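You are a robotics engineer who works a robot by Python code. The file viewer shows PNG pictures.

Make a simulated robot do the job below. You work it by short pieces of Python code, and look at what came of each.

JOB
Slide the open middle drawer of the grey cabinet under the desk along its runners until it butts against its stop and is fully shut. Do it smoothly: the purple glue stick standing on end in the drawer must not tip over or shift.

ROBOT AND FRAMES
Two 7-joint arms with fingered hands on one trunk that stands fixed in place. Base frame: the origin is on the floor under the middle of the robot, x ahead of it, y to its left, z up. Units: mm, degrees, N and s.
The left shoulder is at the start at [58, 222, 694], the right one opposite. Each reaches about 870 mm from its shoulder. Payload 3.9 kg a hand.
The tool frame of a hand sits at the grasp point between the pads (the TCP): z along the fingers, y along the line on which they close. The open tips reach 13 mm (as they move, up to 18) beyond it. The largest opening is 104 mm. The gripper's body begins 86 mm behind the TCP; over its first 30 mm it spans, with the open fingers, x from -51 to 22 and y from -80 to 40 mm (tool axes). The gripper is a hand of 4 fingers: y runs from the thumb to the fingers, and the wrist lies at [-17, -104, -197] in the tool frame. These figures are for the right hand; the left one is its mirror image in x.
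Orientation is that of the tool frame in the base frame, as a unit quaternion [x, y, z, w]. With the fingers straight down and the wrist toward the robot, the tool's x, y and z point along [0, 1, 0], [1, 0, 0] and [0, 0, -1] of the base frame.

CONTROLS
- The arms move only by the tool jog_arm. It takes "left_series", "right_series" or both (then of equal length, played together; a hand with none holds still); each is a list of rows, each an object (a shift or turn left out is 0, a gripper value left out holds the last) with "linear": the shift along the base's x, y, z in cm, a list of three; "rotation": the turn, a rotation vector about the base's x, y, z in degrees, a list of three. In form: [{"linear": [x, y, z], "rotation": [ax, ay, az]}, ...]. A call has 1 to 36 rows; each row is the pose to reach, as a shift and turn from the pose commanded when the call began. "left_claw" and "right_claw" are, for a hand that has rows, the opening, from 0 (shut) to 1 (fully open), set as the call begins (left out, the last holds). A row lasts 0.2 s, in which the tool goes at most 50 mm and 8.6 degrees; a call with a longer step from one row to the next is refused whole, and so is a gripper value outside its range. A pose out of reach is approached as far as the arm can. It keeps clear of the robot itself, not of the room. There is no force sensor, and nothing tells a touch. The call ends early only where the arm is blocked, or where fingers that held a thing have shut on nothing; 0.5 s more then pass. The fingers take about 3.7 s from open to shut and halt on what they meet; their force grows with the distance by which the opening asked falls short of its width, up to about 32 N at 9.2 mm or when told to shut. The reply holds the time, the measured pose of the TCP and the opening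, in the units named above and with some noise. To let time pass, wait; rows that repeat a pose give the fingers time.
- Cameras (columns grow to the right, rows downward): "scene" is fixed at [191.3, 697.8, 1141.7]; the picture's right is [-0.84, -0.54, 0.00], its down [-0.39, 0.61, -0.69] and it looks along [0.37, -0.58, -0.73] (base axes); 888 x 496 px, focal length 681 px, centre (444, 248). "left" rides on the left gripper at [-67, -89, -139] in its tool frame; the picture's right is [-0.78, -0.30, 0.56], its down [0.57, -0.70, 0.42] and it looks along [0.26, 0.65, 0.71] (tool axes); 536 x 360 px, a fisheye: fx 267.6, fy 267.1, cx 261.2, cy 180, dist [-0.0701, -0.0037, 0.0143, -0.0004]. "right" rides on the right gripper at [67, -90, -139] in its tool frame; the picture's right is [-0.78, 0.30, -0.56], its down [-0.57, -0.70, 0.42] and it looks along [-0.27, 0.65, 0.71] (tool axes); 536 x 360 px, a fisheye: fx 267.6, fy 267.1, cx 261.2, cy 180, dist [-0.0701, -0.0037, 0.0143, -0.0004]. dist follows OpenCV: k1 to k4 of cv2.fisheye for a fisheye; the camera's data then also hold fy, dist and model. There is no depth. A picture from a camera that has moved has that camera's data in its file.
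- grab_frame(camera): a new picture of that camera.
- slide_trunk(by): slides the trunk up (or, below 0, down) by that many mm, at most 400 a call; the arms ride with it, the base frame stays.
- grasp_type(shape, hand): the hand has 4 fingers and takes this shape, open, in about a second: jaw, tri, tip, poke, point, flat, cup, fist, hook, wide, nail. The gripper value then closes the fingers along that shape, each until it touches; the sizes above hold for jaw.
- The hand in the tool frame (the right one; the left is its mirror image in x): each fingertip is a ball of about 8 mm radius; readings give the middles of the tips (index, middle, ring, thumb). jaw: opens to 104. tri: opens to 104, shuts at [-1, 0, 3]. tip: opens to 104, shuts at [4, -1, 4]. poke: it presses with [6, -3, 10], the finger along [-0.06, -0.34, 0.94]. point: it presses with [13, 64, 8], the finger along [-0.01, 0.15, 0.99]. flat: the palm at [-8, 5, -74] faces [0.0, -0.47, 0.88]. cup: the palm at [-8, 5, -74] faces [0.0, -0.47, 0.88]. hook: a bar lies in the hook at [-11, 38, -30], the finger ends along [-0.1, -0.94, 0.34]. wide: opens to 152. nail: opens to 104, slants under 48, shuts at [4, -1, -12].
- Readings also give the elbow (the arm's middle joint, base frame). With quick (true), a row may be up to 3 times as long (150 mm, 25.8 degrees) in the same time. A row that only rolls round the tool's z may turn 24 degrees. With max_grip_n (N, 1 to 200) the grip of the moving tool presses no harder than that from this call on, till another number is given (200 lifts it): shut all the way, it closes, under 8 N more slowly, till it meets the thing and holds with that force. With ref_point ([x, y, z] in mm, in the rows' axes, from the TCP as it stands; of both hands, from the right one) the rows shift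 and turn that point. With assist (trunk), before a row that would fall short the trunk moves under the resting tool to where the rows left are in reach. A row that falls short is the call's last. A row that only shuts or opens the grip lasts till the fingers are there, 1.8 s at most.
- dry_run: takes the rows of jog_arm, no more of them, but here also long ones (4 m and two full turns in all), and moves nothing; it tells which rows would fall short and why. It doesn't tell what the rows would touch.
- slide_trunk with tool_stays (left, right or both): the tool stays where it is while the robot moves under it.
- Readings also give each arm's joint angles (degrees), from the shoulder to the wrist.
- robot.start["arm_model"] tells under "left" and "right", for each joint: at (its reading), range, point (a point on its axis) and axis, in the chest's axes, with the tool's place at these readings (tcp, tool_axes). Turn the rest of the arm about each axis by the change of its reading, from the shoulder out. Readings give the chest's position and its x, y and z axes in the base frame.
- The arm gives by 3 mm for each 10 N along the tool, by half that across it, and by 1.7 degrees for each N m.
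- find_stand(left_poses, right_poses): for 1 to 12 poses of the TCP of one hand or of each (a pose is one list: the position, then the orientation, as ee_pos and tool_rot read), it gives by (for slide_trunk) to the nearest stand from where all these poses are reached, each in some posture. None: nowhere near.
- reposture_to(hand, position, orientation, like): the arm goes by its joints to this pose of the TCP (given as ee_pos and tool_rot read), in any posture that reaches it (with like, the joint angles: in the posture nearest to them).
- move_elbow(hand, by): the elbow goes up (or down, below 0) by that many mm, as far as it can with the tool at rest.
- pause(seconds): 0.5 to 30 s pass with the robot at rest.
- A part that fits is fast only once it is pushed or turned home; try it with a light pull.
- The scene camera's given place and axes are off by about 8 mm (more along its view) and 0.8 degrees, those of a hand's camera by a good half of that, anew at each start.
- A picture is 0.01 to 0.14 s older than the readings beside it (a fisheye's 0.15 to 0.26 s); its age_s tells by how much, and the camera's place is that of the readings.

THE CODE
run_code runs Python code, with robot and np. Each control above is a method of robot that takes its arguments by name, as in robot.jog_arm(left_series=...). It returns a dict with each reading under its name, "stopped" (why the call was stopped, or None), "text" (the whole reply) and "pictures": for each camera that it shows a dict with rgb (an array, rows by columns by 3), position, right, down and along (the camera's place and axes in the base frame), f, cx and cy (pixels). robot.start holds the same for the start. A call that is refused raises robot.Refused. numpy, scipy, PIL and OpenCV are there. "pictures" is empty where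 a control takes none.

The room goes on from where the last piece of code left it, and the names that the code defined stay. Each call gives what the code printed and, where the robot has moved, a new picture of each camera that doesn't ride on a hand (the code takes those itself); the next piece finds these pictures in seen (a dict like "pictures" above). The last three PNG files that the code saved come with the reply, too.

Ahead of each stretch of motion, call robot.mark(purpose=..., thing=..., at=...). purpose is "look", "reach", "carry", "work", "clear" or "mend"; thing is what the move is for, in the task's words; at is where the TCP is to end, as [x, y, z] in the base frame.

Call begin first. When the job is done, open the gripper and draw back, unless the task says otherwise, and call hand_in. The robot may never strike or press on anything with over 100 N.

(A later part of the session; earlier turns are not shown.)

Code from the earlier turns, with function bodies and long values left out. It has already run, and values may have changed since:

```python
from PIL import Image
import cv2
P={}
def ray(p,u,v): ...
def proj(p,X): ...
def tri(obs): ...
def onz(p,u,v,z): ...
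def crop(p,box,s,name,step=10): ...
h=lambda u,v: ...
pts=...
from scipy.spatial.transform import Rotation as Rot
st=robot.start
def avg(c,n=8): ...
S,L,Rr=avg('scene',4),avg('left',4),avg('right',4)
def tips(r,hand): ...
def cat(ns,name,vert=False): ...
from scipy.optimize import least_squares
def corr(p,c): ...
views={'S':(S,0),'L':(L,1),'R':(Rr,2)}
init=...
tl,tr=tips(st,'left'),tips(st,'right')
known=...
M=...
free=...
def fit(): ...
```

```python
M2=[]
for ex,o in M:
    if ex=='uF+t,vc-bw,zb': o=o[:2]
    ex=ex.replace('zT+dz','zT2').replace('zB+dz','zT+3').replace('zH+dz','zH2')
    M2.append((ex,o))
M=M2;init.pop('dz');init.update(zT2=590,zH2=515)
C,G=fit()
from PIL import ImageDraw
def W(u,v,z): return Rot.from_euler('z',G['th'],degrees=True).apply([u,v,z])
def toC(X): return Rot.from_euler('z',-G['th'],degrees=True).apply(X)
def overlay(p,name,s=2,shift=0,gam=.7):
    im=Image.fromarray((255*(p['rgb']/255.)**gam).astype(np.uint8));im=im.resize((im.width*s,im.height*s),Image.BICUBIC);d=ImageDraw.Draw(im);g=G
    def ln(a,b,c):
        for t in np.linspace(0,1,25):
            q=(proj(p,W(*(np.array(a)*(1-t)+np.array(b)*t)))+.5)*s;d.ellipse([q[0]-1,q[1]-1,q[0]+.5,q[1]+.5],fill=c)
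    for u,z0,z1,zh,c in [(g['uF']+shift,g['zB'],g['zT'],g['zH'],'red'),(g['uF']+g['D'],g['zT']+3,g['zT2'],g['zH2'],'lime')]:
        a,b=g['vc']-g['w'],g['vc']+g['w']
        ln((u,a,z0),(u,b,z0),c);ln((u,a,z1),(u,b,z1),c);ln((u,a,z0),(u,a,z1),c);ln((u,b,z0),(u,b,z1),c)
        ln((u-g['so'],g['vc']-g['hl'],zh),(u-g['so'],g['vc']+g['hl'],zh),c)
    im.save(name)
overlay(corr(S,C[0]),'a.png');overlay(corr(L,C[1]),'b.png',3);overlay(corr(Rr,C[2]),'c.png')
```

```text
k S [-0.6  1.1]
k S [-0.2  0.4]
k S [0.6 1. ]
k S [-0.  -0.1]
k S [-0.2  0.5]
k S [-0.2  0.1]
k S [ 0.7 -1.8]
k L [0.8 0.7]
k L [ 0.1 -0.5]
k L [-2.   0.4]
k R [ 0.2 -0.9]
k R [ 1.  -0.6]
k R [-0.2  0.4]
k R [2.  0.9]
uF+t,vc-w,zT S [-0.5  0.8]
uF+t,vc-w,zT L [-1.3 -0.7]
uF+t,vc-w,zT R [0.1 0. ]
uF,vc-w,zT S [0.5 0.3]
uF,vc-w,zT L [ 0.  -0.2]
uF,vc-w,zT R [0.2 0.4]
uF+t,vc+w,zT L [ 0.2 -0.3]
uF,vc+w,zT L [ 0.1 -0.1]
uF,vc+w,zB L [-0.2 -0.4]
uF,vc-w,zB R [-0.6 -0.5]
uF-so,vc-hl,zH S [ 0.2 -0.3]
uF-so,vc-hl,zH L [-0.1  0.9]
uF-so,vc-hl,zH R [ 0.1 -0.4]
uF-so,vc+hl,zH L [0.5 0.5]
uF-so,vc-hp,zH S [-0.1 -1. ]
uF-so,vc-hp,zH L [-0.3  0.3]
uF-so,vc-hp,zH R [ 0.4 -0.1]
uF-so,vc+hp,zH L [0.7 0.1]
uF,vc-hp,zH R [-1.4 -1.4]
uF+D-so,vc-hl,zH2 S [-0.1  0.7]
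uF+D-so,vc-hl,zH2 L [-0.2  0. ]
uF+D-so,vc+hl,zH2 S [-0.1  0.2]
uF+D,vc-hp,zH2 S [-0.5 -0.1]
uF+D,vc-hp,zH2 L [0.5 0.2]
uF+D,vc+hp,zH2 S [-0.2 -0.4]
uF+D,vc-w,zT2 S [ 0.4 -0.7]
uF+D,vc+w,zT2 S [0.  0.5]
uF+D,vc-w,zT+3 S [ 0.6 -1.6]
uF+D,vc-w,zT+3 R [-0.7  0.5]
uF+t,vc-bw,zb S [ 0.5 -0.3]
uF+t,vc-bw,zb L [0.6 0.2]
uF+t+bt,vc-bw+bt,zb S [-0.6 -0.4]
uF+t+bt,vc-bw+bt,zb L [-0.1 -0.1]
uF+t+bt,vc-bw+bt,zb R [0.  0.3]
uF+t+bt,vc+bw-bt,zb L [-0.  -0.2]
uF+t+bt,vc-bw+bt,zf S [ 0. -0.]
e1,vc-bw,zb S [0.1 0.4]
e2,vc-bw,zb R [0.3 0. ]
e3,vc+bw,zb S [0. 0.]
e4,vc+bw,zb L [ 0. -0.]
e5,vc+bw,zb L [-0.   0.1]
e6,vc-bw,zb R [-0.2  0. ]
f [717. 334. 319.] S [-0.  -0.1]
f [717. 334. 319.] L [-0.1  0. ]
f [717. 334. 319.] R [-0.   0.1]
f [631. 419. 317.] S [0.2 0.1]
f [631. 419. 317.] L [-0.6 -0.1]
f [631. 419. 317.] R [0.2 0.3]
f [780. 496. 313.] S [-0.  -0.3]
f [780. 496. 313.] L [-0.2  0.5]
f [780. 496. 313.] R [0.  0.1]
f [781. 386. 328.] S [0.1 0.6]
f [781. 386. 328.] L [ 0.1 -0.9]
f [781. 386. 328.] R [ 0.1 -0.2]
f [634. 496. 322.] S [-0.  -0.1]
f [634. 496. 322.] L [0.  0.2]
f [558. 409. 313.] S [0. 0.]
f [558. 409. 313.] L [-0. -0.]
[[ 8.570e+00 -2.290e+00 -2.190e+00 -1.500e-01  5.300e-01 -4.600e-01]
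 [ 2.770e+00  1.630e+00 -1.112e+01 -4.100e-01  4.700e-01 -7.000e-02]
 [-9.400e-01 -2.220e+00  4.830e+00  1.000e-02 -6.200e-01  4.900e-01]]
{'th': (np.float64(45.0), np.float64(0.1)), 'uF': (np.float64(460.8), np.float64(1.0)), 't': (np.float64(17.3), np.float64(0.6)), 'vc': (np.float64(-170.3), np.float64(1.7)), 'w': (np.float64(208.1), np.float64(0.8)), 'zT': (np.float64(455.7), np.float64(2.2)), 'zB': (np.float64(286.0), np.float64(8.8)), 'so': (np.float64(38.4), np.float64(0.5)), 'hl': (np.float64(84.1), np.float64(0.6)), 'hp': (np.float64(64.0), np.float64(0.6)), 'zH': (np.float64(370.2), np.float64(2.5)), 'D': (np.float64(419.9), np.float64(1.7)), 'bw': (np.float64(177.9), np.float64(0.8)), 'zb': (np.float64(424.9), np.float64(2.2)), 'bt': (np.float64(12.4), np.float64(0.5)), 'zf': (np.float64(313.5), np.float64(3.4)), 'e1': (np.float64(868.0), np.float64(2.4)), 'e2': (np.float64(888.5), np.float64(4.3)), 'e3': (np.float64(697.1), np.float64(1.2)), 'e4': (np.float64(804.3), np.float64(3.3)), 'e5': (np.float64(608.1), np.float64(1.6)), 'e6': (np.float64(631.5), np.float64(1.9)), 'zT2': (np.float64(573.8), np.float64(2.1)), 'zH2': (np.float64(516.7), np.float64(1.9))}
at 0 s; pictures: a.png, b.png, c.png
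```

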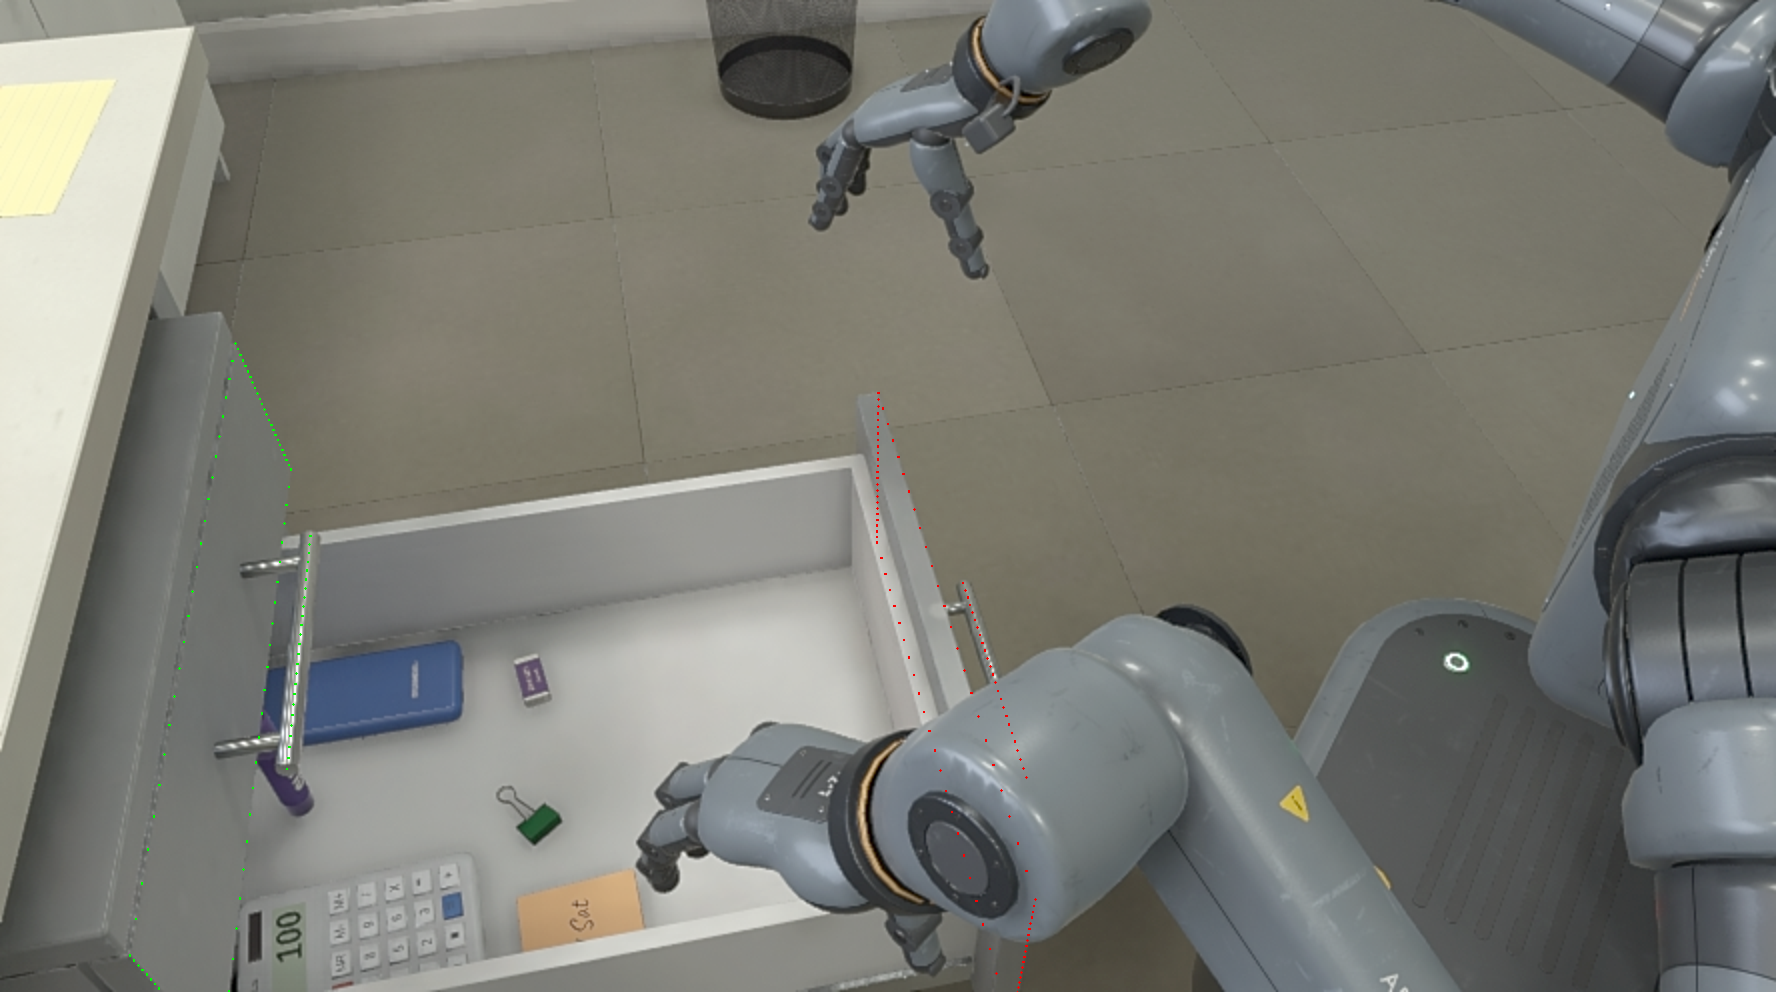

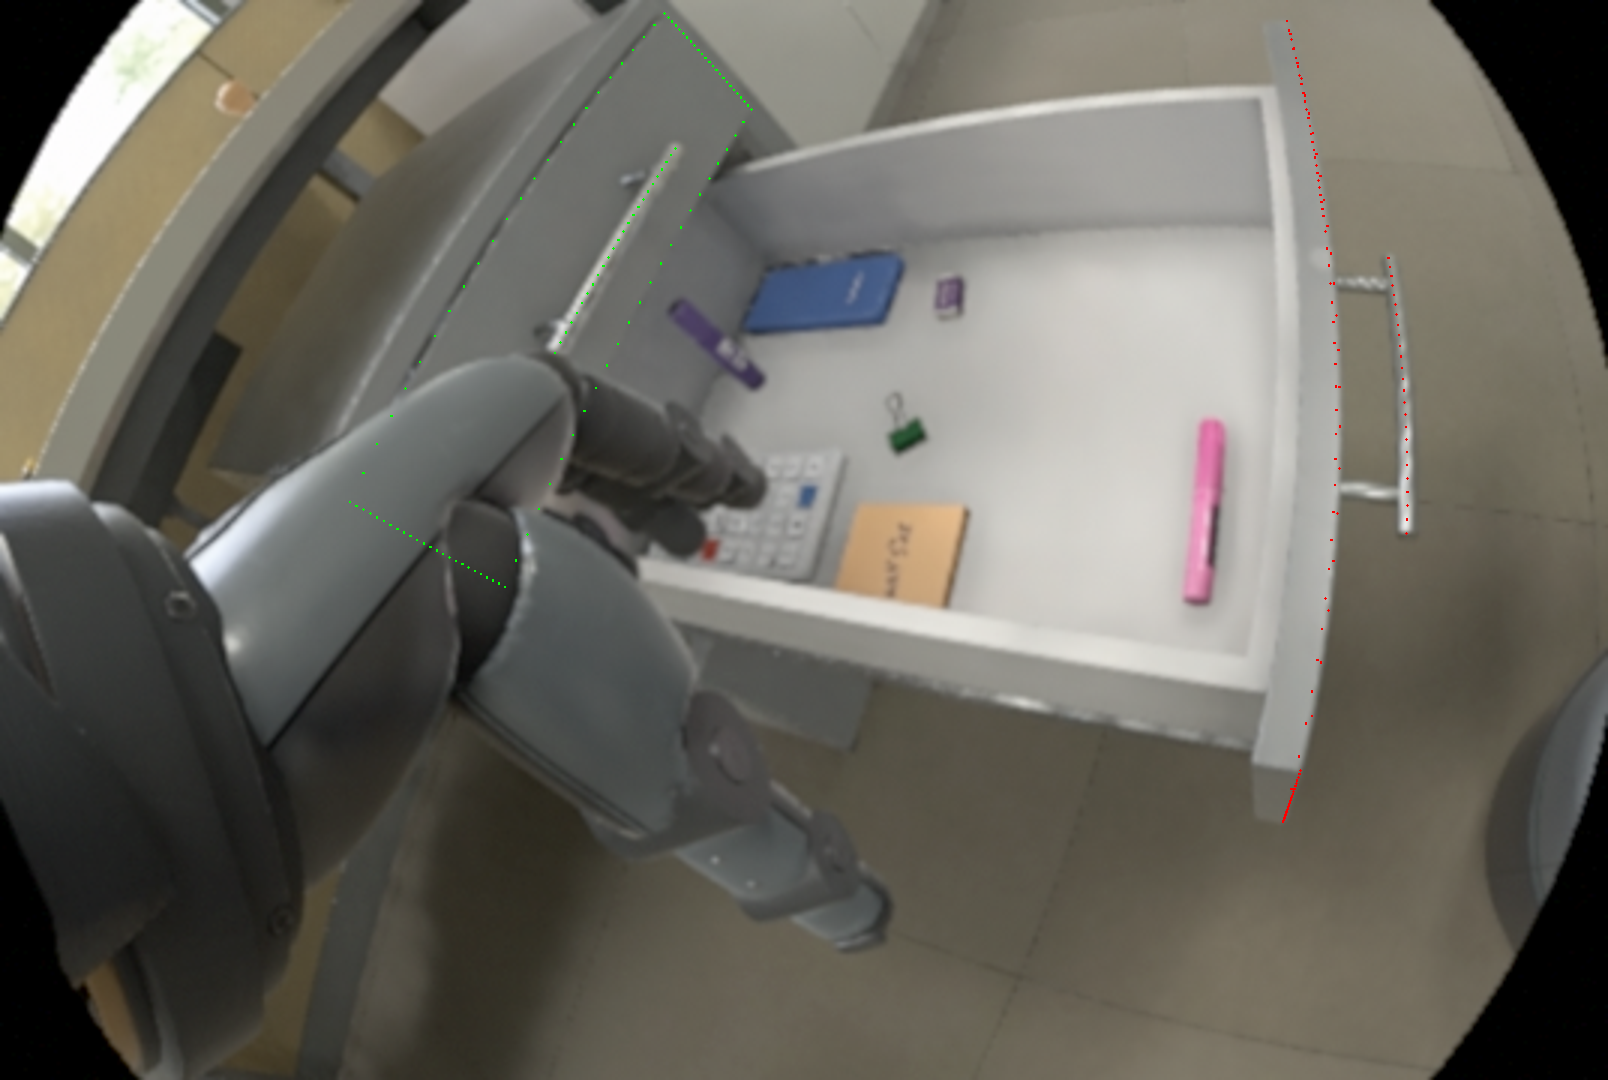

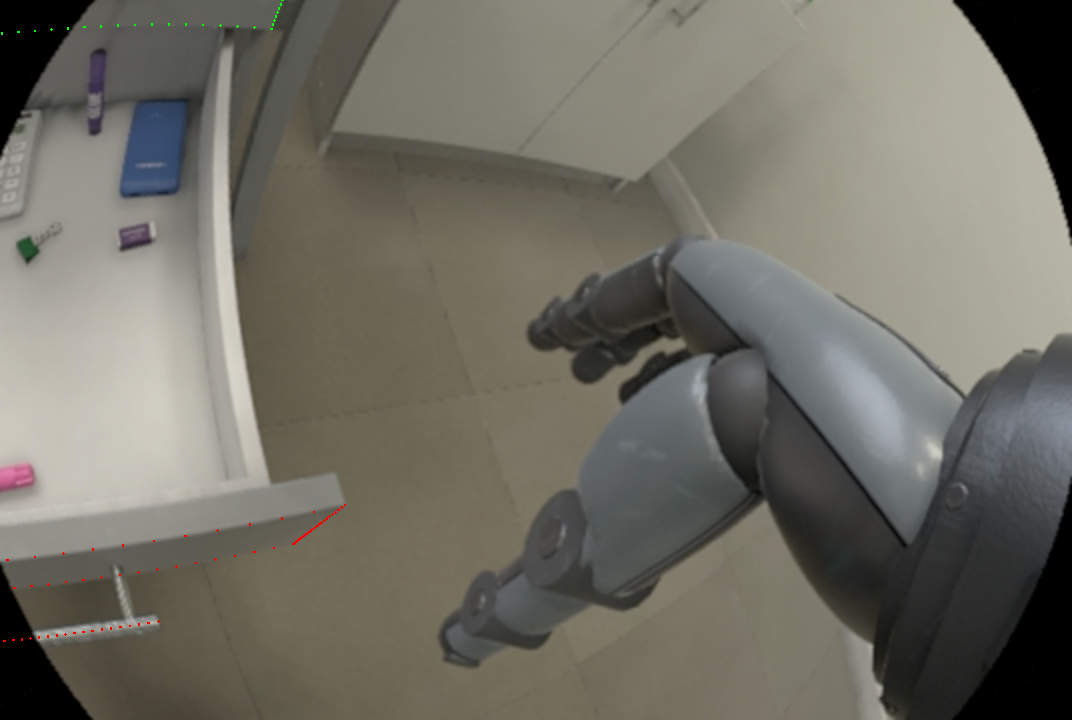

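```python
np.set_printoptions(suppress=True,precision=2,linewidth=160)
am=st['arm_model']['left'];chest=np.array(st['chest position'])
def fk(q):
    R=np.eye(3);t=np.zeros(3);pts=[]
    for i in range(7):
        a=np.array(am['axis'][i]);p=np.array(am['point'][i]);pts.append(R@p+t+chest)
        Ri=Rot.from_rotvec(a/np.linalg.norm(a)*np.radians(q[i]-am['at'][i])).as_matrix()
        t=t+R@(p-Ri@p);R=R@Ri
    return R@am['tcp']+t+chest,R@np.array(am['tool_axes']).T,np.array(pts)
lo,hi=np.array(am['range']).T
def ik(X,R,q0):
    def f(q):
        p,r,_=fk(q);return np.r_[p-X,300*(Rot.from_matrix(r)*R.inv()).as_rotvec(),.02*(q-q0)]
    s=least_squares(f,np.clip(q0,lo+1.1,hi-1.1),bounds=(lo+1,hi-1));return s.x,np.linalg.norm(s.fun[:6])
def ori(phi,yaw=0):
    f=np.radians(phi)
    return Rot.from_euler('z',G['th']+yaw,degrees=True)*Rot.from_matrix(np.array([[0,1,0],[np.sin(f),0,np.cos(f)],[np.cos(f),0,-np.sin(f)]]).T)
p0=np.array(st['left_ee_pos']);R0=Rot.from_quat(st['left_tool_rot'])
def row(X,R,p,Rp): return {'linear':[float(a) for a in (np.array(X)-p)/10],'rotation':[float(a) for a in np.degrees((R*Rp.inv()).as_rotvec())]}
uH=G['uF']-G['so']
for phi in [45,55]:
    R=ori(phi);zt=R.apply([0,0,1])
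    g=W(uH,G['vc'],G['zH'])
    way=[(W(420,-110,520),R),(g-50*zt,R),(g,R),(g+W(210,0,0),R),(g+W(425,0,0),R)]
    print(robot.dry_run(left_series=[row(X,r,p0,R0) for X,r in way])['text'])
    q=np.array(st['left_joint angles']);pp,Rp=p0,R0
    for X,r in way:
        for t in np.linspace(0,1,11)[1:]:
            q,e=ik(pp+(X-pp)*t,Rot.from_rotvec((r*Rp.inv()).as_rotvec()*t)*Rp,q)
        pp,Rp=X,r
        pt=fk(q)[2];print(q.round(),round(e,1),'elbow',pt[3].round(),'wrist',pt[5].round())
Sc=corr(S,C[0]);Lc=corr(L,C[1])
for z in [700,720,750]: print(z,toC(onz(Sc,96,14,z)),toC(onz(Sc,0,375,z)))
for z in [150,200,250,300]: print('base',z,onz(Sc,690,308,z),onz(Sc,650,365,z),onz(Lc,496,275,z))
```

```text
left hand would fall short: row 1, 2, 3, 4, 5 (row 1: joint 4 at its end (1 is at the shoulder); short by 226.0 mm and 59.0 degrees; another posture of the arm reaches the last pose; with assist the robot looks for a place from which the rows are in reach)
left fingertips at the last pose, as now bent (base frame): [[759.0, 501.0, 410.0], [744.0, 518.0, 410.0], [725.0, 533.0, 412.0], [690.0, 449.0, 327.0]]
[ -65.  146.   48.  143.   35. -109.  144.] 116.9 elbow [240. 403. 827.] wrist [323. 128. 627.]
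[-65. 146.  34. 143.  21. -92. 151.] 169.7 elbow [238. 408. 822.] wrist [305. 164. 582.]
[-65. 146.  28. 143.  15. -91. 155.] 159.7 elbow [236. 411. 821.] wrist [293. 183. 562.]
[-65. 146.  22. 126.  12. -80. 155.] 104.3 elbow [235. 413. 819.] wrist [368. 254. 539.]
[-65. 146.  17.  99.   9. -53. 156.] 139.8 elbow [234. 415. 818.] wrist [467. 380. 562.]
left hand would fall short: row 1, 2, 3, 4, 5 (row 1: joint 4 at its end (1 is at the shoulder); short by 225.0 mm and 53.0 degrees; another posture of the arm reaches the last pose; with assist the robot looks for a place from which the rows are in reach)
left fingertips at the last pose, as now bent (base frame): [[763.0, 505.0, 401.0], [748.0, 523.0, 401.0], [729.0, 538.0, 404.0], [685.0, 444.0, 335.0]]
[ -65.  146.   57.  143.   49. -106.  142.] 100.7 elbow [240. 400. 831.] wrist [332. 109. 656.]
[-65. 146.  41. 143.  33. -89. 149.] 137.5 elbow [239. 406. 825.] wrist [319. 149. 600.]
[-65. 146.  32. 143.  24. -85. 154.] 133.3 elbow [237. 409. 822.] wrist [305. 174. 572.]
[-65. 146.  24. 125.  18. -73. 153.] 80.9 elbow [236. 412. 820.] wrist [384. 252. 547.]
[-65. 146.  18.  97.  16. -45. 151.] 124.2 elbow [234. 415. 818.] wrist [481. 385. 574.]
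700 [ 884.84 -550.01  700.  ] [883.54  13.77 700.  ]
720 [ 872.94 -509.1   720.  ] [871.7   29.33 720.  ]
750 [ 855.09 -447.74  750.  ] [853.94  52.68 750.  ]
base 150 [ 216.87 -224.33  150.  ] [233.14 -63.47 150.  ] [203.58 214.59 150.  ]
base 200 [ 215.22 -178.23  200.  ] [230.68 -25.45 200.  ] [209.83 229.8  200.  ]
base 250 [ 213.58 -132.12  250.  ] [228.22  12.57 250.  ] [216.07 245.   250.  ]
base 300 [211.94 -86.02 300.  ] [225.76  50.59 300.  ] [222.31 260.21 300.  ]
at 0 s; pictures: scene
```

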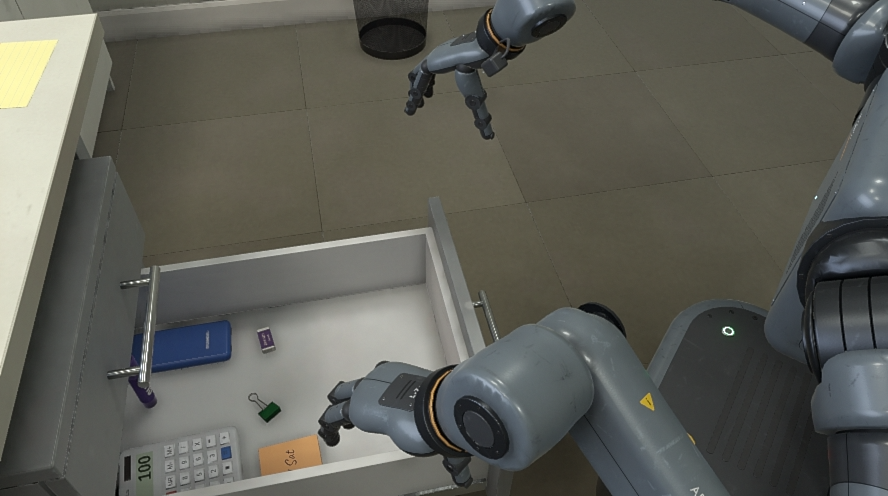

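```python
import time
AX=np.array(am['axis']);AX/=np.linalg.norm(AX,axis=1)[:,None];PT=np.array(am['point']);AT=np.array(am['at'])
KK=[np.array([[0,-a[2],a[1]],[a[2],0,-a[0]],[-a[1],a[0],0]]) for a in AX];K2=[k@k for k in KK];TA=np.array(am['tool_axes']).T;TC=np.array(am['tcp'])
def fkj(q,ch=None):
    ch=chest if ch is None else ch
    R=np.eye(3);t=ch.copy();pts=[];axs=[];d=np.radians(q-AT)
    for i in range(7):
        pts.append(R@PT[i]+t);axs.append(R@AX[i])
        Ri=np.eye(3)+np.sin(d[i])*KK[i]+(1-np.cos(d[i]))*K2[i]
        t=t+R@(PT[i]-Ri@PT[i]);R=R@Ri
    p=R@TC+t;pts=np.array(pts);axs=np.array(axs)
    return p,R@TA,pts,np.vstack([np.cross(axs,p-pts).T,300*axs.T])
def ik2(X,R,q0,ch=None,n=60,m=3):
    q=np.array(q0,float);Rm=R.as_matrix()
    for it in range(n):
        p,r,pts,J=fkj(q,ch);e=np.r_[X-p,300*cv2.Rodrigues(Rm@r.T)[0].ravel()]
        ne=np.linalg.norm(e)
        if ne<.2:break
        if ne>80:e*=80/ne
        w=np.ones(7)
        for k in range(3):
            Jw=J*w;dq=np.degrees(Jw.T@np.linalg.solve(Jw@Jw.T+100*np.eye(6),e))
            bad=((q+dq>hi-m)&(dq>0)&(q>=hi-m-1e-6))|((q+dq<lo+m)&(dq<0)&(q<=lo+m+1e-6))
            if not bad.any():break
            w[bad]=0
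        q=np.clip(q+dq,lo+m,hi-m)
    return q,ne,pts
rng=np.random.default_rng(0)
for phi,yaw,dv in [(45,0,0),(60,0,0),(60,-30,0),(60,-30,130)]:
    print('---',phi,yaw,dv)
    R=ori(phi,yaw);g=W(uH,G['vc']+dv,G['zH']);sol=[]
    for i in range(60):
        q,e,pts=ik2(g,R,rng.uniform(lo,hi))
        if e<1: sol.append((q,pts))
    sol.sort(key=lambda s:(s[0][5]>0,s[0][1]))
    for q,pts in sol[::2]: print(q.round(),'elbow',pts[3].round(),'wrist',pts[5].round())
```

```text
--- 45 0 0
[ -44.  -20.  -31.  110. -120.  -51.   99.] elbow [-80.  96. 472.] wrist [257.  40. 435.]
[-15.  15. -48. 110. -82. -90.  91.] elbow [ 12. 277. 410.] wrist [257.  40. 435.]
[  -7.   22.  -55.  111.  -74. -100.   93.] elbow [ 51. 312. 414.] wrist [257.  40. 435.]
[   4.   30.  -64.  112.  -64. -111.   98.] elbow [103. 346. 428.] wrist [257.  40. 435.]
[   5.   31.  -65.  112.  -63. -112.   98.] elbow [108. 349. 430.] wrist [257.  40. 435.]
[ -47.  -20.  -40.  129.   71.   50. -105.] elbow [-89.  90. 482.] wrist [257.  40. 435.]
[ -47.  -20.  -40.  129.   71.   50. -105.] elbow [-89.  90. 482.] wrist [257.  40. 435.]
[ 124.  -16. -144.  108.  -91.   84.    2.] elbow [293.  17. 775.] wrist [257.  40. 435.]
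[ 109.    3. -136.  110. -109.  104.   -2.] elbow [357. 109. 755.] wrist [257.  40. 435.]
[   3.   32.  -55.  132.  114.  111. -103.] elbow [102. 356. 433.] wrist [257.  40. 435.]
--- 60 0 0
[-40. -20. -35. 116. -94. -57.  75.] elbow [-65.  97. 463.] wrist [274.  57. 488.]
[-40. -20. -35. 116. -94. -57.  75.] elbow [-65.  97. 463.] wrist [274.  57. 488.]
[-21.   5. -42. 117. -75. -83.  78.] elbow [-15. 224. 411.] wrist [274.  57. 488.]
[ 122.    9. -144.  138.   68.  -84. -165.] elbow [340. 121. 828.] wrist [274.  57. 488.]
[ 116.   17. -142.  138.   63.  -92. -168.] elbow [359. 165. 812.] wrist [274.  57. 488.]
[ 114.   18. -142.  138.   62.  -94. -169.] elbow [362. 174. 808.] wrist [274.  57. 488.]
[  -1.   27.  -56.  120.  -54. -107.   90.] elbow [ 83. 334. 422.] wrist [274.  57. 488.]
[ -43.  -20.  -36.  137.   99.   56. -129.] elbow [-76.  95. 471.] wrist [274.  57. 488.]
[ -43.  -20.  -36.  137.   99.   56. -129.] elbow [-76.  95. 471.] wrist [274.  57. 488.]
[ -43.  -20.  -36.  137.   99.   56. -128.] elbow [-76.  97. 469.] wrist [274.  57. 488.]
[ 135.  -11. -144.  116.  -91.   63.   -1.] elbow [277.  23. 829.] wrist [274.  57. 488.]
[ 115.   15. -133.  118. -112.   91.   -7.] elbow [359. 154. 805.] wrist [274.  57. 488.]
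[ -10.   20.  -39.  138.  122.   99. -115.] elbow [ 37. 306. 413.] wrist [274.  57. 488.]
[ 102.   28. -123.  120. -125.  105.  -15.] elbow [376. 233. 764.] wrist [274.  57. 488.]
[   2.   32.  -44.  137.  133.  112. -106.] elbow [104. 360. 435.] wrist [274.  57. 488.]
--- 60 -30 0
[-52. -20. -34. 129. -59. -24.  30.] elbow [-106.   88.  495.] wrist [233. 146. 488.]
[-47. -10. -32. 129. -62. -31.  42.] elbow [-110.  140.  472.] wrist [233. 146. 488.]
[  85.   56. -144.  140.  -10. -104.  151.] elbow [325. 390. 716.] wrist [233. 146. 488.]
[  71.   63. -131.  139.  -19. -102.  139.] elbow [288. 431. 677.] wrist [233. 146. 488.]
[ 33.  68. -94. 137. -33. -94. 116.] elbow [190. 472. 590.] wrist [233. 146. 488.]
[ 116.   13. -141.  133. -142.   91.   -2.] elbow [356. 147. 810.] wrist [233. 146. 488.]
[ 112.   22. -139.  135. -148.   96.  -10.] elbow [367. 197. 802.] wrist [233. 146. 488.]
[ 101.   40. -131.  138. -160.  102.  -27.] elbow [365. 293. 772.] wrist [233. 146. 488.]
--- 60 -30 130
[-63.  21. -18. 140. -67. -25.  78.] elbow [-193.  277.  555.] wrist [141. 238. 488.]
[-63.  21. -18. 140. -67. -25.  78.] elbow [-193.  278.  555.] wrist [141. 238. 488.]
[-59.  39. -20. 140. -68. -38.  92.] elbow [-167.  364.  572.] wrist [141. 238. 488.]
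[-56.  49. -22. 140. -66. -45.  99.] elbow [-141.  407.  586.] wrist [141. 238. 488.]
[-56.  51. -22. 140. -66. -47. 100.] elbow [-135.  414.  589.] wrist [141. 238. 488.]
[-52.  61. -26. 141. -64. -54. 105.] elbow [-103.  449.  605.] wrist [141. 238. 488.]
[167. 126. 111. 136. -59. -77. 130.] elbow [ 58. 500. 693.] wrist [141. 237. 488.]
at 0 s; pictures: none, as the robot has not moved
```

```python
from scipy.interpolate import CubicSpline
def ori2(phi,psi): return ori(phi)*Rot.from_euler('y',psi,degrees=True)
WR=np.array([17,-104,-197.]);SH=np.array([58,222,694.])
def mkpath(H,phi,psi,mids,n=24,back=45):
    R=ori2(phi,psi);g=W(uH,G['vc'],G['zH']);pre=g-back*ori(phi).apply([0,0,1])
    wp=np.array([p0+[0,0,H]]+[W(*m) for m in mids]+[pre])
    s=np.r_[0,np.cumsum(np.linalg.norm(np.diff(wp,axis=0),axis=1))];s/=s[-1]
    cs=CubicSpline(s,wp,bc_type='natural');rv=(R*R0.inv()).as_rotvec()
    return [(cs(t),Rot.from_rotvec(rv*min(1,t/.85))*R0) for t in np.linspace(0,1,n+1)[1:]],g,R
for H,phi,psi,mids in [(0,45,0,[(590,-130,540),(440,-200,505),(395,-185,450)]),(0,45,-15,[(590,-150,540),(440,-250,505),(395,-215,450)]),
                       (100,45,0,[(560,-100,570),(440,-165,510),(398,-170,455)]),(100,45,-15,[(560,-100,570),(440,-165,510),(398,-170,455)]),(100,45,-25,[(560,-110,570),(440,-185,510),(398,-180,455)])]:
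    path,g,R=mkpath(H,phi,psi,mids)
    path+=[(g+W(d,0,0),R) for d in np.linspace(0,428,9)]
    print('=====',H,phi,psi,[int(np.linalg.norm(X+r.apply(WR)-SH-[0,0,H])) for X,r in path])
    print(robot.dry_run(left_series=[row(X,r,p0+[0,0,H],R0) for X,r in path])['text'])
    q=np.array(st['left_joint angles'])
    for i,(X,r) in enumerate(path):
        q,e,pt=ik2(X,r,q,chest+[0,0,H])
        if i%4==0: print(i+1,q.round(),round(e,1),'elbow',pt[3].round(),'wrist',pt[5].round())
```

```text
===== 0 45 0 [326, 320, 316, 313, 310, 307, 305, 302, 298, 294, 290, 287, 285, 284, 286, 290, 296, 304, 314, 325, 333, 338, 344, 352, 373, 378, 391, 410, 435, 465, 499, 536, 576]
every row is in reach
left fingertips at the last pose, as now bent (base frame): [[761.0, 503.0, 410.0], [746.0, 520.0, 410.0], [727.0, 535.0, 412.0], [692.0, 451.0, 327.0]]
1 [-33.  60.  49. 141.  71. -80.  21.] 0.0 elbow [-32. 479. 590.] wrist [279. 453. 753.]
5 [-62.  89.  53. 141.  47. -53.  62.] 0.0 elbow [ -1. 505. 738.] wrist [326. 376. 723.]
9 [-60. 109.  43. 140.  26. -62.  97.] 0.0 elbow [ 90. 498. 782.] wrist [350. 283. 691.]
13 [-63. 135.  47. 141.  26. -85. 125.] 6.6 elbow [198. 441. 823.] wrist [343. 170. 656.]
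17 [-63. 144.  50. 141.  32. -95. 135.] 73.3 elbow [231. 408. 832.] wrist [337. 128. 651.]
21 [-63. 144.  44. 141.  29. -94. 143.] 162.0 elbow [230. 411. 830.] wrist [334. 147. 625.]
25 [-63. 144.  25. 141.  12. -86. 154.] 173.7 elbow [227. 418. 824.] wrist [304. 200. 562.]
29 [-63. 144.  20. 127.  11. -78. 155.] 111.9 elbow [226. 419. 823.] wrist [366. 262. 545.]
33 [-63. 144.  16. 100.   8. -52. 155.] 149.4 elbow [225. 421. 822.] wrist [462. 385. 569.]
===== 0 45 -15 [327, 323, 320, 317, 315, 312, 310, 307, 304, 300, 298, 296, 295, 297, 299, 303, 307, 311, 316, 321, 322, 321, 320, 320, 344, 352, 366, 388, 416, 448, 484, 523, 564]
every row is in reach
left fingertips at the last pose, as now bent (base frame): [[760.0, 501.0, 412.0], [748.0, 521.0, 408.0], [732.0, 539.0, 406.0], [692.0, 451.0, 327.0]]
1 [-33.  60.  49. 140.  71. -80.  20.] 0.0 elbow [-32. 479. 589.] wrist [279. 456. 752.]
5 [-40.  80.  36. 141.  49. -58.  53.] 0.0 elbow [ -0. 507. 674.] wrist [326. 385. 720.]
9 [-25. 106.  10. 140.  23. -56.  99.] 0.0 elbow [ 87. 504. 765.] wrist [354. 292. 686.]
13 [-44. 144.  28. 141.  23. -72. 141.] 0.0 elbow [203. 402. 871.] wrist [346. 170. 652.]
17 [-63. 144.  46. 141.  19. -86. 143.] 68.6 elbow [231. 410. 831.] wrist [325. 134. 639.]
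21 [-63. 144.  32. 141.   4. -85. 156.] 149.9 elbow [229. 415. 826.] wrist [305. 173. 588.]
25 [-63. 144.  15. 141.  -8. -84. 167.] 152.4 elbow [224. 421. 822.] wrist [268. 224. 540.]
29 [-63. 144.  15. 124.  -4. -74. 168.] 96.4 elbow [224. 422. 821.] wrist [351. 285. 529.]
33 [-63. 144.  13.  98.  -3. -47. 169.] 139.3 elbow [224. 422. 821.] wrist [456. 398. 563.]
===== 100 45 0 [320, 309, 299, 291, 284, 278, 273, 269, 267, 265, 264, 264, 267, 273, 281, 293, 307, 324, 343, 364, 381, 394, 408, 423, 448, 452, 463, 479, 501, 527, 557, 591, 627]
left hand would fall short: row 25 (row 25: the arm would meet the robot's body; short by 9.0 mm and 0.0 degrees; another posture of the arm reaches the last pose; with assist the robot looks for a place from which the rows are in reach)
left fingertips at the last pose, as now bent (base frame): [[761.0, 503.0, 310.0], [746.0, 520.0, 310.0], [727.0, 535.0, 312.0], [692.0, 451.0, 227.0]]
1 [-63.  71.  64. 141.  78. -59.  25.] 0.7 elbow [-75. 483. 800.] wrist [274. 454. 845.]
5 [-63.  86.  45. 141.  39. -48.  63.] 16.8 elbow [-14. 503. 828.] wrist [313. 385. 783.]
9 [-63. 109.  30. 141.   7. -60. 109.] 9.0 elbow [ 84. 500. 875.] wrist [315. 290. 722.]
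13 [-63. 144.  27. 141.  13. -84. 144.] 15.2 elbow [228. 417. 924.] wrist [307. 192. 670.]
17 [-63. 144.  28. 141.  14. -85. 148.] 107.2 elbow [228. 416. 925.] wrist [310. 188. 674.]
21 [-63. 144.  23. 141.  11. -83. 155.] 193.8 elbow [227. 418. 923.] wrist [300. 204. 658.]
25 [-63. 144.  15. 141.   5. -78. 160.] 223.7 elbow [225. 421. 922.] wrist [281. 229. 637.]
29 [-63. 144.  14. 125.   6. -70. 160.] 182.9 elbow [224. 422. 921.] wrist [352. 291. 625.]
33 [-63. 144.  11. 103.   4. -49. 161.] 220.3 elbow [223. 423. 921.] wrist [436. 395. 647.]
===== 100 45 -15 [321, 311, 302, 295, 287, 281, 275, 270, 265, 261, 257, 254, 254, 256, 261, 269, 281, 297, 315, 336, 353, 367, 383, 399, 426, 432, 444, 462, 486, 513, 545, 580, 618]
left hand would fall short: row 15, 16, 17, 18, 19, 20, 21, 22, 23, 24, 25, 26, 27, 28, 29, 30, 31, 32, 33 (row 15: joint 1, 2, 4 at its end (1 is at the shoulder); short by 16.0 mm and 2.0 degrees; another posture of the arm reaches the last pose; with assist the robot looks for a place from which the rows are in reach)
left fingertips at the last pose, as now bent (base frame): [[760.0, 501.0, 312.0], [748.0, 521.0, 308.0], [732.0, 539.0, 306.0], [692.0, 451.0, 227.0]]
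1 [-57.  69.  61. 141.  77. -62.  24.] 0.2 elbow [-73. 483. 778.] wrist [273. 456. 845.]
5 [-63.  83.  45. 141.  41. -44.  60.] 14.5 elbow [-28. 500. 820.] wrist [306. 398. 780.]
9 [-63. 101.  28. 141.  -0. -51. 109.] 3.9 elbow [ 48. 506. 857.] wrist [301. 312. 719.]
13 [-63. 139.  20. 141.  -4. -79. 151.] 11.3 elbow [207. 437. 918.] wrist [285. 220. 659.]
17 [-63. 144.  19. 141.  -5. -82. 161.] 87.7 elbow [226. 420. 922.] wrist [278. 212. 649.]
21 [-63. 144.  13. 141. -11. -82. 168.] 172.1 elbow [224. 422. 921.] wrist [263. 228. 636.]
25 [-63. 144.  10. 141. -10. -77. 169.] 207.6 elbow [223. 423. 921.] wrist [256. 240. 628.]
29 [-63. 144.  11. 123.  -5. -66. 169.] 172.1 elbow [223. 423. 921.] wrist [345. 304. 618.]
33 [-63. 144.  10. 101.  -3. -46. 169.] 214.3 elbow [223. 423. 921.] wrist [435. 399. 647.]
===== 100 45 -25 [322, 313, 305, 298, 291, 285, 280, 275, 271, 266, 263, 260, 260, 261, 266, 274, 284, 298, 314, 333, 348, 362, 376, 392, 421, 428, 442, 461, 485, 514, 547, 583, 621]
left hand would fall short: row 25, 26, 33 (row 25: the arm would meet the robot's body; short by 30.0 mm and 0.0 degrees; another posture of the arm reaches the last pose; with assist the robot looks for a place from which the rows are in reach)
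left fingertips at the last pose, as now bent (base frame): [[758.0, 500.0, 313.0], [750.0, 521.0, 307.0], [737.0, 541.0, 302.0], [692.0, 451.0, 227.0]]
1 [-50.  66.  57. 141.  76. -67.  22.] 0.2 elbow [-66. 482. 749.] wrist [272. 458. 844.]
5 [-63.  81.  45. 141.  43. -41.  58.] 12.0 elbow [-34. 498. 816.] wrist [302. 404. 779.]
9 [-59.  97.  24. 140.  -3. -46. 108.] 0.1 elbow [ 33. 508. 843.] wrist [298. 322. 718.]
13 [-62. 135.  18. 141. -12. -75. 153.] 0.1 elbow [193. 448. 915.] wrist [282. 230. 661.]
17 [-63. 144.  17. 141. -12. -81. 166.] 75.8 elbow [225. 420. 922.] wrist [269. 213. 648.]
21 [-63. 144.  14. 141. -16. -81. 169.] 162.6 elbow [224. 422. 921.] wrist [258. 225. 639.]
25 [-63. 144.  10. 141. -15. -77. 169.] 203.8 elbow [223. 423. 921.] wrist [251. 238. 629.]
29 [-63. 144.  12. 123.  -8. -65. 169.] 176.3 elbow [224. 423. 921.] wrist [347. 300. 621.]
33 [-63. 144.  12. 101.  -4. -45. 169.] 222.0 elbow [224. 422. 921.] wrist [441. 392. 652.]
at 0 s; pictures: scene
```

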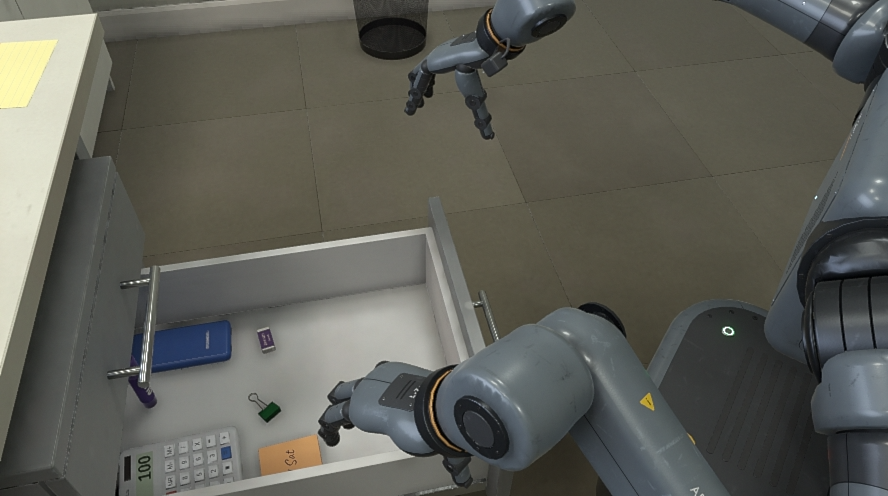

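```python
def simq(path,q,k=0.0,sub=4,start=None):
    out=[];pp,Rp=start or (p0,R0)
    for X,r in path:
        for t in np.linspace(0,1,sub+1)[1:]:
            if k:
                J=fkj(q)[3];N=np.eye(7)-np.linalg.pinv(J)@J
                z=(q-(hi+lo)/2)/((hi-lo)/2);q=q-k*N@(z**3/(hi-lo)*200)
            q,e,pt=ik2(pp+(X-pp)*t,Rot.from_rotvec((r*Rp.inv()).as_rotvec()*t)*Rp,q,m=1)
        pp,Rp=X,r;out.append((q,e,pt))
    return out
def mkpath(phi,psi,mids,n=24,back=45,tr=.85):
    R=ori2(phi,psi);g=W(uH,G['vc'],G['zH']);pre=g-back*ori(phi).apply([0,0,1])
    wp=np.array([p0]+[W(*m) for m in mids]+[pre])
    s=np.r_[0,np.cumsum(np.linalg.norm(np.diff(wp,axis=0),axis=1))];s/=s[-1]
    cs=CubicSpline(s,wp,bc_type='natural');rv=(R*R0.inv()).as_rotvec()
    return [(cs(t),Rot.from_rotvec(rv*min(1,t/tr))*R0) for t in np.linspace(0,1,n+1)[1:]],g,R
for phi,psi,mids,trr in [(45,0,[(600,-110,515),(450,-215,498),(395,-195,450)],.85),(45,0,[(610,-110,515),(450,-220,498),(395,-195,450)],.7),(50,0,[(600,-120,512),(450,-225,498),(398,-198,450)],1)]:
    path,g,R=mkpath(phi,psi,mids,tr=trr)
    path+=[(g+W(d,0,0),R) for d in np.linspace(0,428,9)]
    print('=====',phi,psi,[int(np.linalg.norm(X+r.apply(WR)-SH)) for X,r in path])
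    print(robot.dry_run(left_series=[row(X,r,p0,R0) for X,r in path])['text'])
    for k in [0,3]:
        for i,(q,e,pt) in enumerate(simq(path,np.array(st['left_joint angles']),k)):
            if i%4==0: print(k,i+1,q.round(),round(e,1),'elbow',pt[3].round(),'wrist',pt[5].round())
```

```text
===== 45 0 [325, 320, 315, 312, 308, 306, 303, 301, 299, 296, 295, 294, 295, 298, 302, 308, 314, 321, 329, 339, 343, 345, 348, 352, 373, 378, 391, 410, 435, 465, 499, 536, 576]
every row is in reach
left fingertips at the last pose, as now bent (base frame): [[761.0, 503.0, 410.0], [746.0, 520.0, 410.0], [727.0, 535.0, 412.0], [692.0, 451.0, 327.0]]
0 1 [-34.  60.  48. 141.  70. -80.  20.] 0.2 elbow [-35. 478. 588.] wrist [278. 455. 748.]
0 5 [-27.  68.  25. 142.  41. -69.  45.] 0.2 elbow [  4. 494. 602.] wrist [321. 383. 703.]
0 9 [ -7.  76.  -8. 141.  15. -76.  73.] 0.0 elbow [ 78. 504. 612.] wrist [348. 289. 665.]
0 13 [  20.   62.  -43.  139.   -9. -101.   83.] 0.0 elbow [174. 462. 556.] wrist [344. 171. 637.]
0 17 [  20.   32.  -54.  128.  -44. -114.   74.] 0.2 elbow [189. 352. 456.] wrist [311.  62. 595.]
0 21 [   8.   21.  -61.  118.  -70. -114.   80.] 0.1 elbow [125. 300. 415.] wrist [259.   3. 521.]
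0 25 [   1.   28.  -61.  111.  -67. -108.   96.] 0.0 elbow [ 88. 338. 423.] wrist [257.  40. 435.]
0 29 [  9.  41. -42. 100. -47. -85. 101.] 0.0 elbow [135. 398. 466.] wrist [408. 191. 435.]
0 33 [ 28.  43. -39.  62. -38. -57. 109.] 0.0 elbow [227. 394. 510.] wrist [559. 342. 435.]
3 1 [-33.  59.  48. 141.  70. -80.  20.] 0.2 elbow [-34. 477. 587.] wrist [278. 455. 748.]
3 5 [-26.  66.  24. 142.  41. -71.  44.] 0.2 elbow [  6. 491. 593.] wrist [321. 383. 703.]
3 9 [ -6.  73.  -8. 141.  14. -77.  70.] 0.0 elbow [ 78. 500. 598.] wrist [348. 289. 665.]
3 13 [  18.   58.  -40.  139.  -11. -101.   80.] 0.0 elbow [169. 454. 540.] wrist [344. 171. 637.]
3 17 [  20.   32.  -54.  128.  -44. -114.   74.] 0.1 elbow [190. 352. 456.] wrist [311.  62. 595.]
3 21 [   6.   19.  -60.  118.  -71. -112.   79.] 0.1 elbow [118. 295. 412.] wrist [259.   3. 521.]
3 25 [ -7.  22. -54. 111. -75. -99.  93.] 0.0 elbow [ 48. 311. 414.] wrist [257.  40. 435.]
3 29 [  2.  30. -31.  99. -57. -76.  94.] 0.0 elbow [106. 354. 433.] wrist [408. 191. 435.]
3 33 [ 25.  34. -24.  60. -49. -51. 102.] 0.0 elbow [220. 366. 482.] wrist [559. 342. 435.]
===== 45 0 [325, 318, 313, 309, 306, 304, 302, 301, 300, 300, 302, 305, 311, 318, 327, 337, 346, 346, 345, 344, 343, 345, 347, 352, 373, 378, 391, 410, 435, 465, 499, 536, 576]
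every row is in reach
left fingertips at the last pose, as now bent (base frame): [[761.0, 503.0, 410.0], [746.0, 520.0, 410.0], [727.0, 535.0, 412.0], [692.0, 451.0, 327.0]]
0 1 [-34.  60.  48. 141.  69. -79.  21.] 0.0 elbow [-35. 477. 588.] wrist [278. 455. 747.]
0 5 [-27.  67.  22. 142.  36. -69.  48.] 0.2 elbow [  5. 493. 597.] wrist [322. 378. 697.]
0 9 [ -3.  72. -14. 140.   5. -80.  76.] 0.0 elbow [ 88. 498. 593.] wrist [351. 277. 652.]
0 13 [  21.   55.  -46.  134.  -21. -105.   83.] 0.0 elbow [185. 440. 530.] wrist [350. 149. 616.]
0 17 [  19.   26.  -54.  120.  -57. -114.   76.] 0.1 elbow [186. 322. 441.] wrist [322.  35. 569.]
0 21 [   8.   20.  -61.  118.  -70. -114.   80.] 0.0 elbow [127. 299. 415.] wrist [260.   2. 522.]
0 25 [   1.   28.  -61.  111.  -67. -108.   96.] 0.0 elbow [ 88. 338. 423.] wrist [257.  40. 435.]
0 29 [  9.  41. -42. 100. -47. -85. 101.] 0.0 elbow [135. 398. 466.] wrist [408. 191. 435.]
0 33 [ 28.  43. -39.  62. -38. -57. 109.] 0.0 elbow [227. 394. 510.] wrist [559. 342. 435.]
3 1 [-33.  59.  48. 141.  69. -79.  21.] 0.0 elbow [-35. 477. 586.] wrist [278. 455. 747.]
3 5 [-25.  66.  22. 142.  35. -70.  47.] 0.2 elbow [  7. 490. 588.] wrist [322. 378. 697.]
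3 9 [ -3.  69. -13. 139.   4. -80.  73.] 0.0 elbow [ 87. 492. 578.] wrist [351. 277. 652.]
3 13 [  18.   50.  -43.  133.  -24. -104.   79.] 0.0 elbow [177. 428. 510.] wrist [350. 149. 616.]
3 17 [  19.   26.  -54.  120.  -57. -114.   76.] 0.0 elbow [186. 322. 441.] wrist [322.  35. 569.]
3 21 [   4.   18.  -59.  117.  -73. -110.   78.] 0.0 elbow [109. 288. 409.] wrist [260.   2. 522.]
3 25 [ -8.  21. -53. 110. -76. -98.  93.] 0.0 elbow [ 43. 306. 413.] wrist [257.  40. 435.]
3 29 [  2.  29. -30.  99. -58. -75.  93.] 0.0 elbow [104. 350. 430.] wrist [408. 191. 435.]
3 33 [ 24.  34. -23.  60. -50. -51. 102.] 0.0 elbow [219. 364. 480.] wrist [559. 342. 435.]
===== 50 0 [328, 325, 323, 321, 320, 319, 318, 317, 315, 313, 310, 309, 308, 307, 308, 309, 310, 311, 311, 313, 316, 321, 329, 338, 361, 367, 381, 402, 428, 459, 494, 533, 573]
every row is in reach
left fingertips at the last pose, as now bent (base frame): [[763.0, 506.0, 406.0], [748.0, 523.0, 406.0], [729.0, 538.0, 409.0], [689.0, 449.0, 331.0]]
0 1 [-33.  60.  48. 140.  71. -80.  20.] 0.1 elbow [-33. 479. 589.] wrist [280. 456. 749.]
0 5 [-27.  70.  26. 140.  47. -70.  43.] 0.1 elbow [ 11. 498. 610.] wrist [331. 390. 708.]
0 9 [ -5.  79.  -6. 140.  25. -73.  70.] 0.0 elbow [ 84. 508. 631.] wrist [363. 301. 676.]
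0 13 [ 23.  66. -39. 140.   5. -97.  82.] 0.0 elbow [179. 472. 580.] wrist [362. 186. 658.]
0 17 [  23.   35.  -50.  132.  -29. -114.   73.] 0.0 elbow [204. 361. 469.] wrist [326.  80. 628.]
0 21 [  10.   23.  -60.  125.  -58. -114.   76.] 0.1 elbow [136. 312. 421.] wrist [265.  25. 558.]
0 25 [   2.   29.  -61.  115.  -61. -109.   95.] 0.0 elbow [ 93. 342. 426.] wrist [261.  44. 454.]
0 29 [  9.  42. -41. 103. -40. -85.  98.] 0.0 elbow [138. 402. 470.] wrist [413. 195. 454.]
0 33 [ 29.  44. -38.  64. -30. -56. 103.] 0.0 elbow [228. 398. 514.] wrist [564. 347. 454.]
3 1 [-33.  60.  48. 140.  71. -80.  20.] 0.1 elbow [-33. 478. 588.] wrist [280. 456. 749.]
3 5 [-25.  68.  25. 140.  46. -71.  42.] 0.1 elbow [ 13. 496. 602.] wrist [331. 390. 708.]
3 9 [ -5.  77.  -6. 140.  24. -75.  68.] 0.2 elbow [ 85. 506. 619.] wrist [363. 301. 676.]
3 13 [ 22.  64. -38. 139.   4. -97.  80.] 0.0 elbow [178. 468. 571.] wrist [362. 186. 658.]
3 17 [  23.   35.  -50.  132.  -29. -114.   73.] 0.0 elbow [204. 361. 469.] wrist [326.  80. 628.]
3 21 [   8.   22.  -59.  125.  -59. -113.   75.] 0.1 elbow [129. 307. 417.] wrist [265.  25. 558.]
3 25 [  -6.   23.  -54.  114.  -69. -101.   91.] 0.0 elbow [ 54. 314. 414.] wrist [261.  44. 454.]
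3 29 [  3.  30. -30. 101. -50. -77.  89.] 0.0 elbow [109. 355. 434.] wrist [413. 195. 454.]
3 33 [ 25.  34. -23.  62. -41. -52.  94.] 0.0 elbow [222. 367. 483.] wrist [564. 347. 454.]
at 0 s; pictures: scene
```

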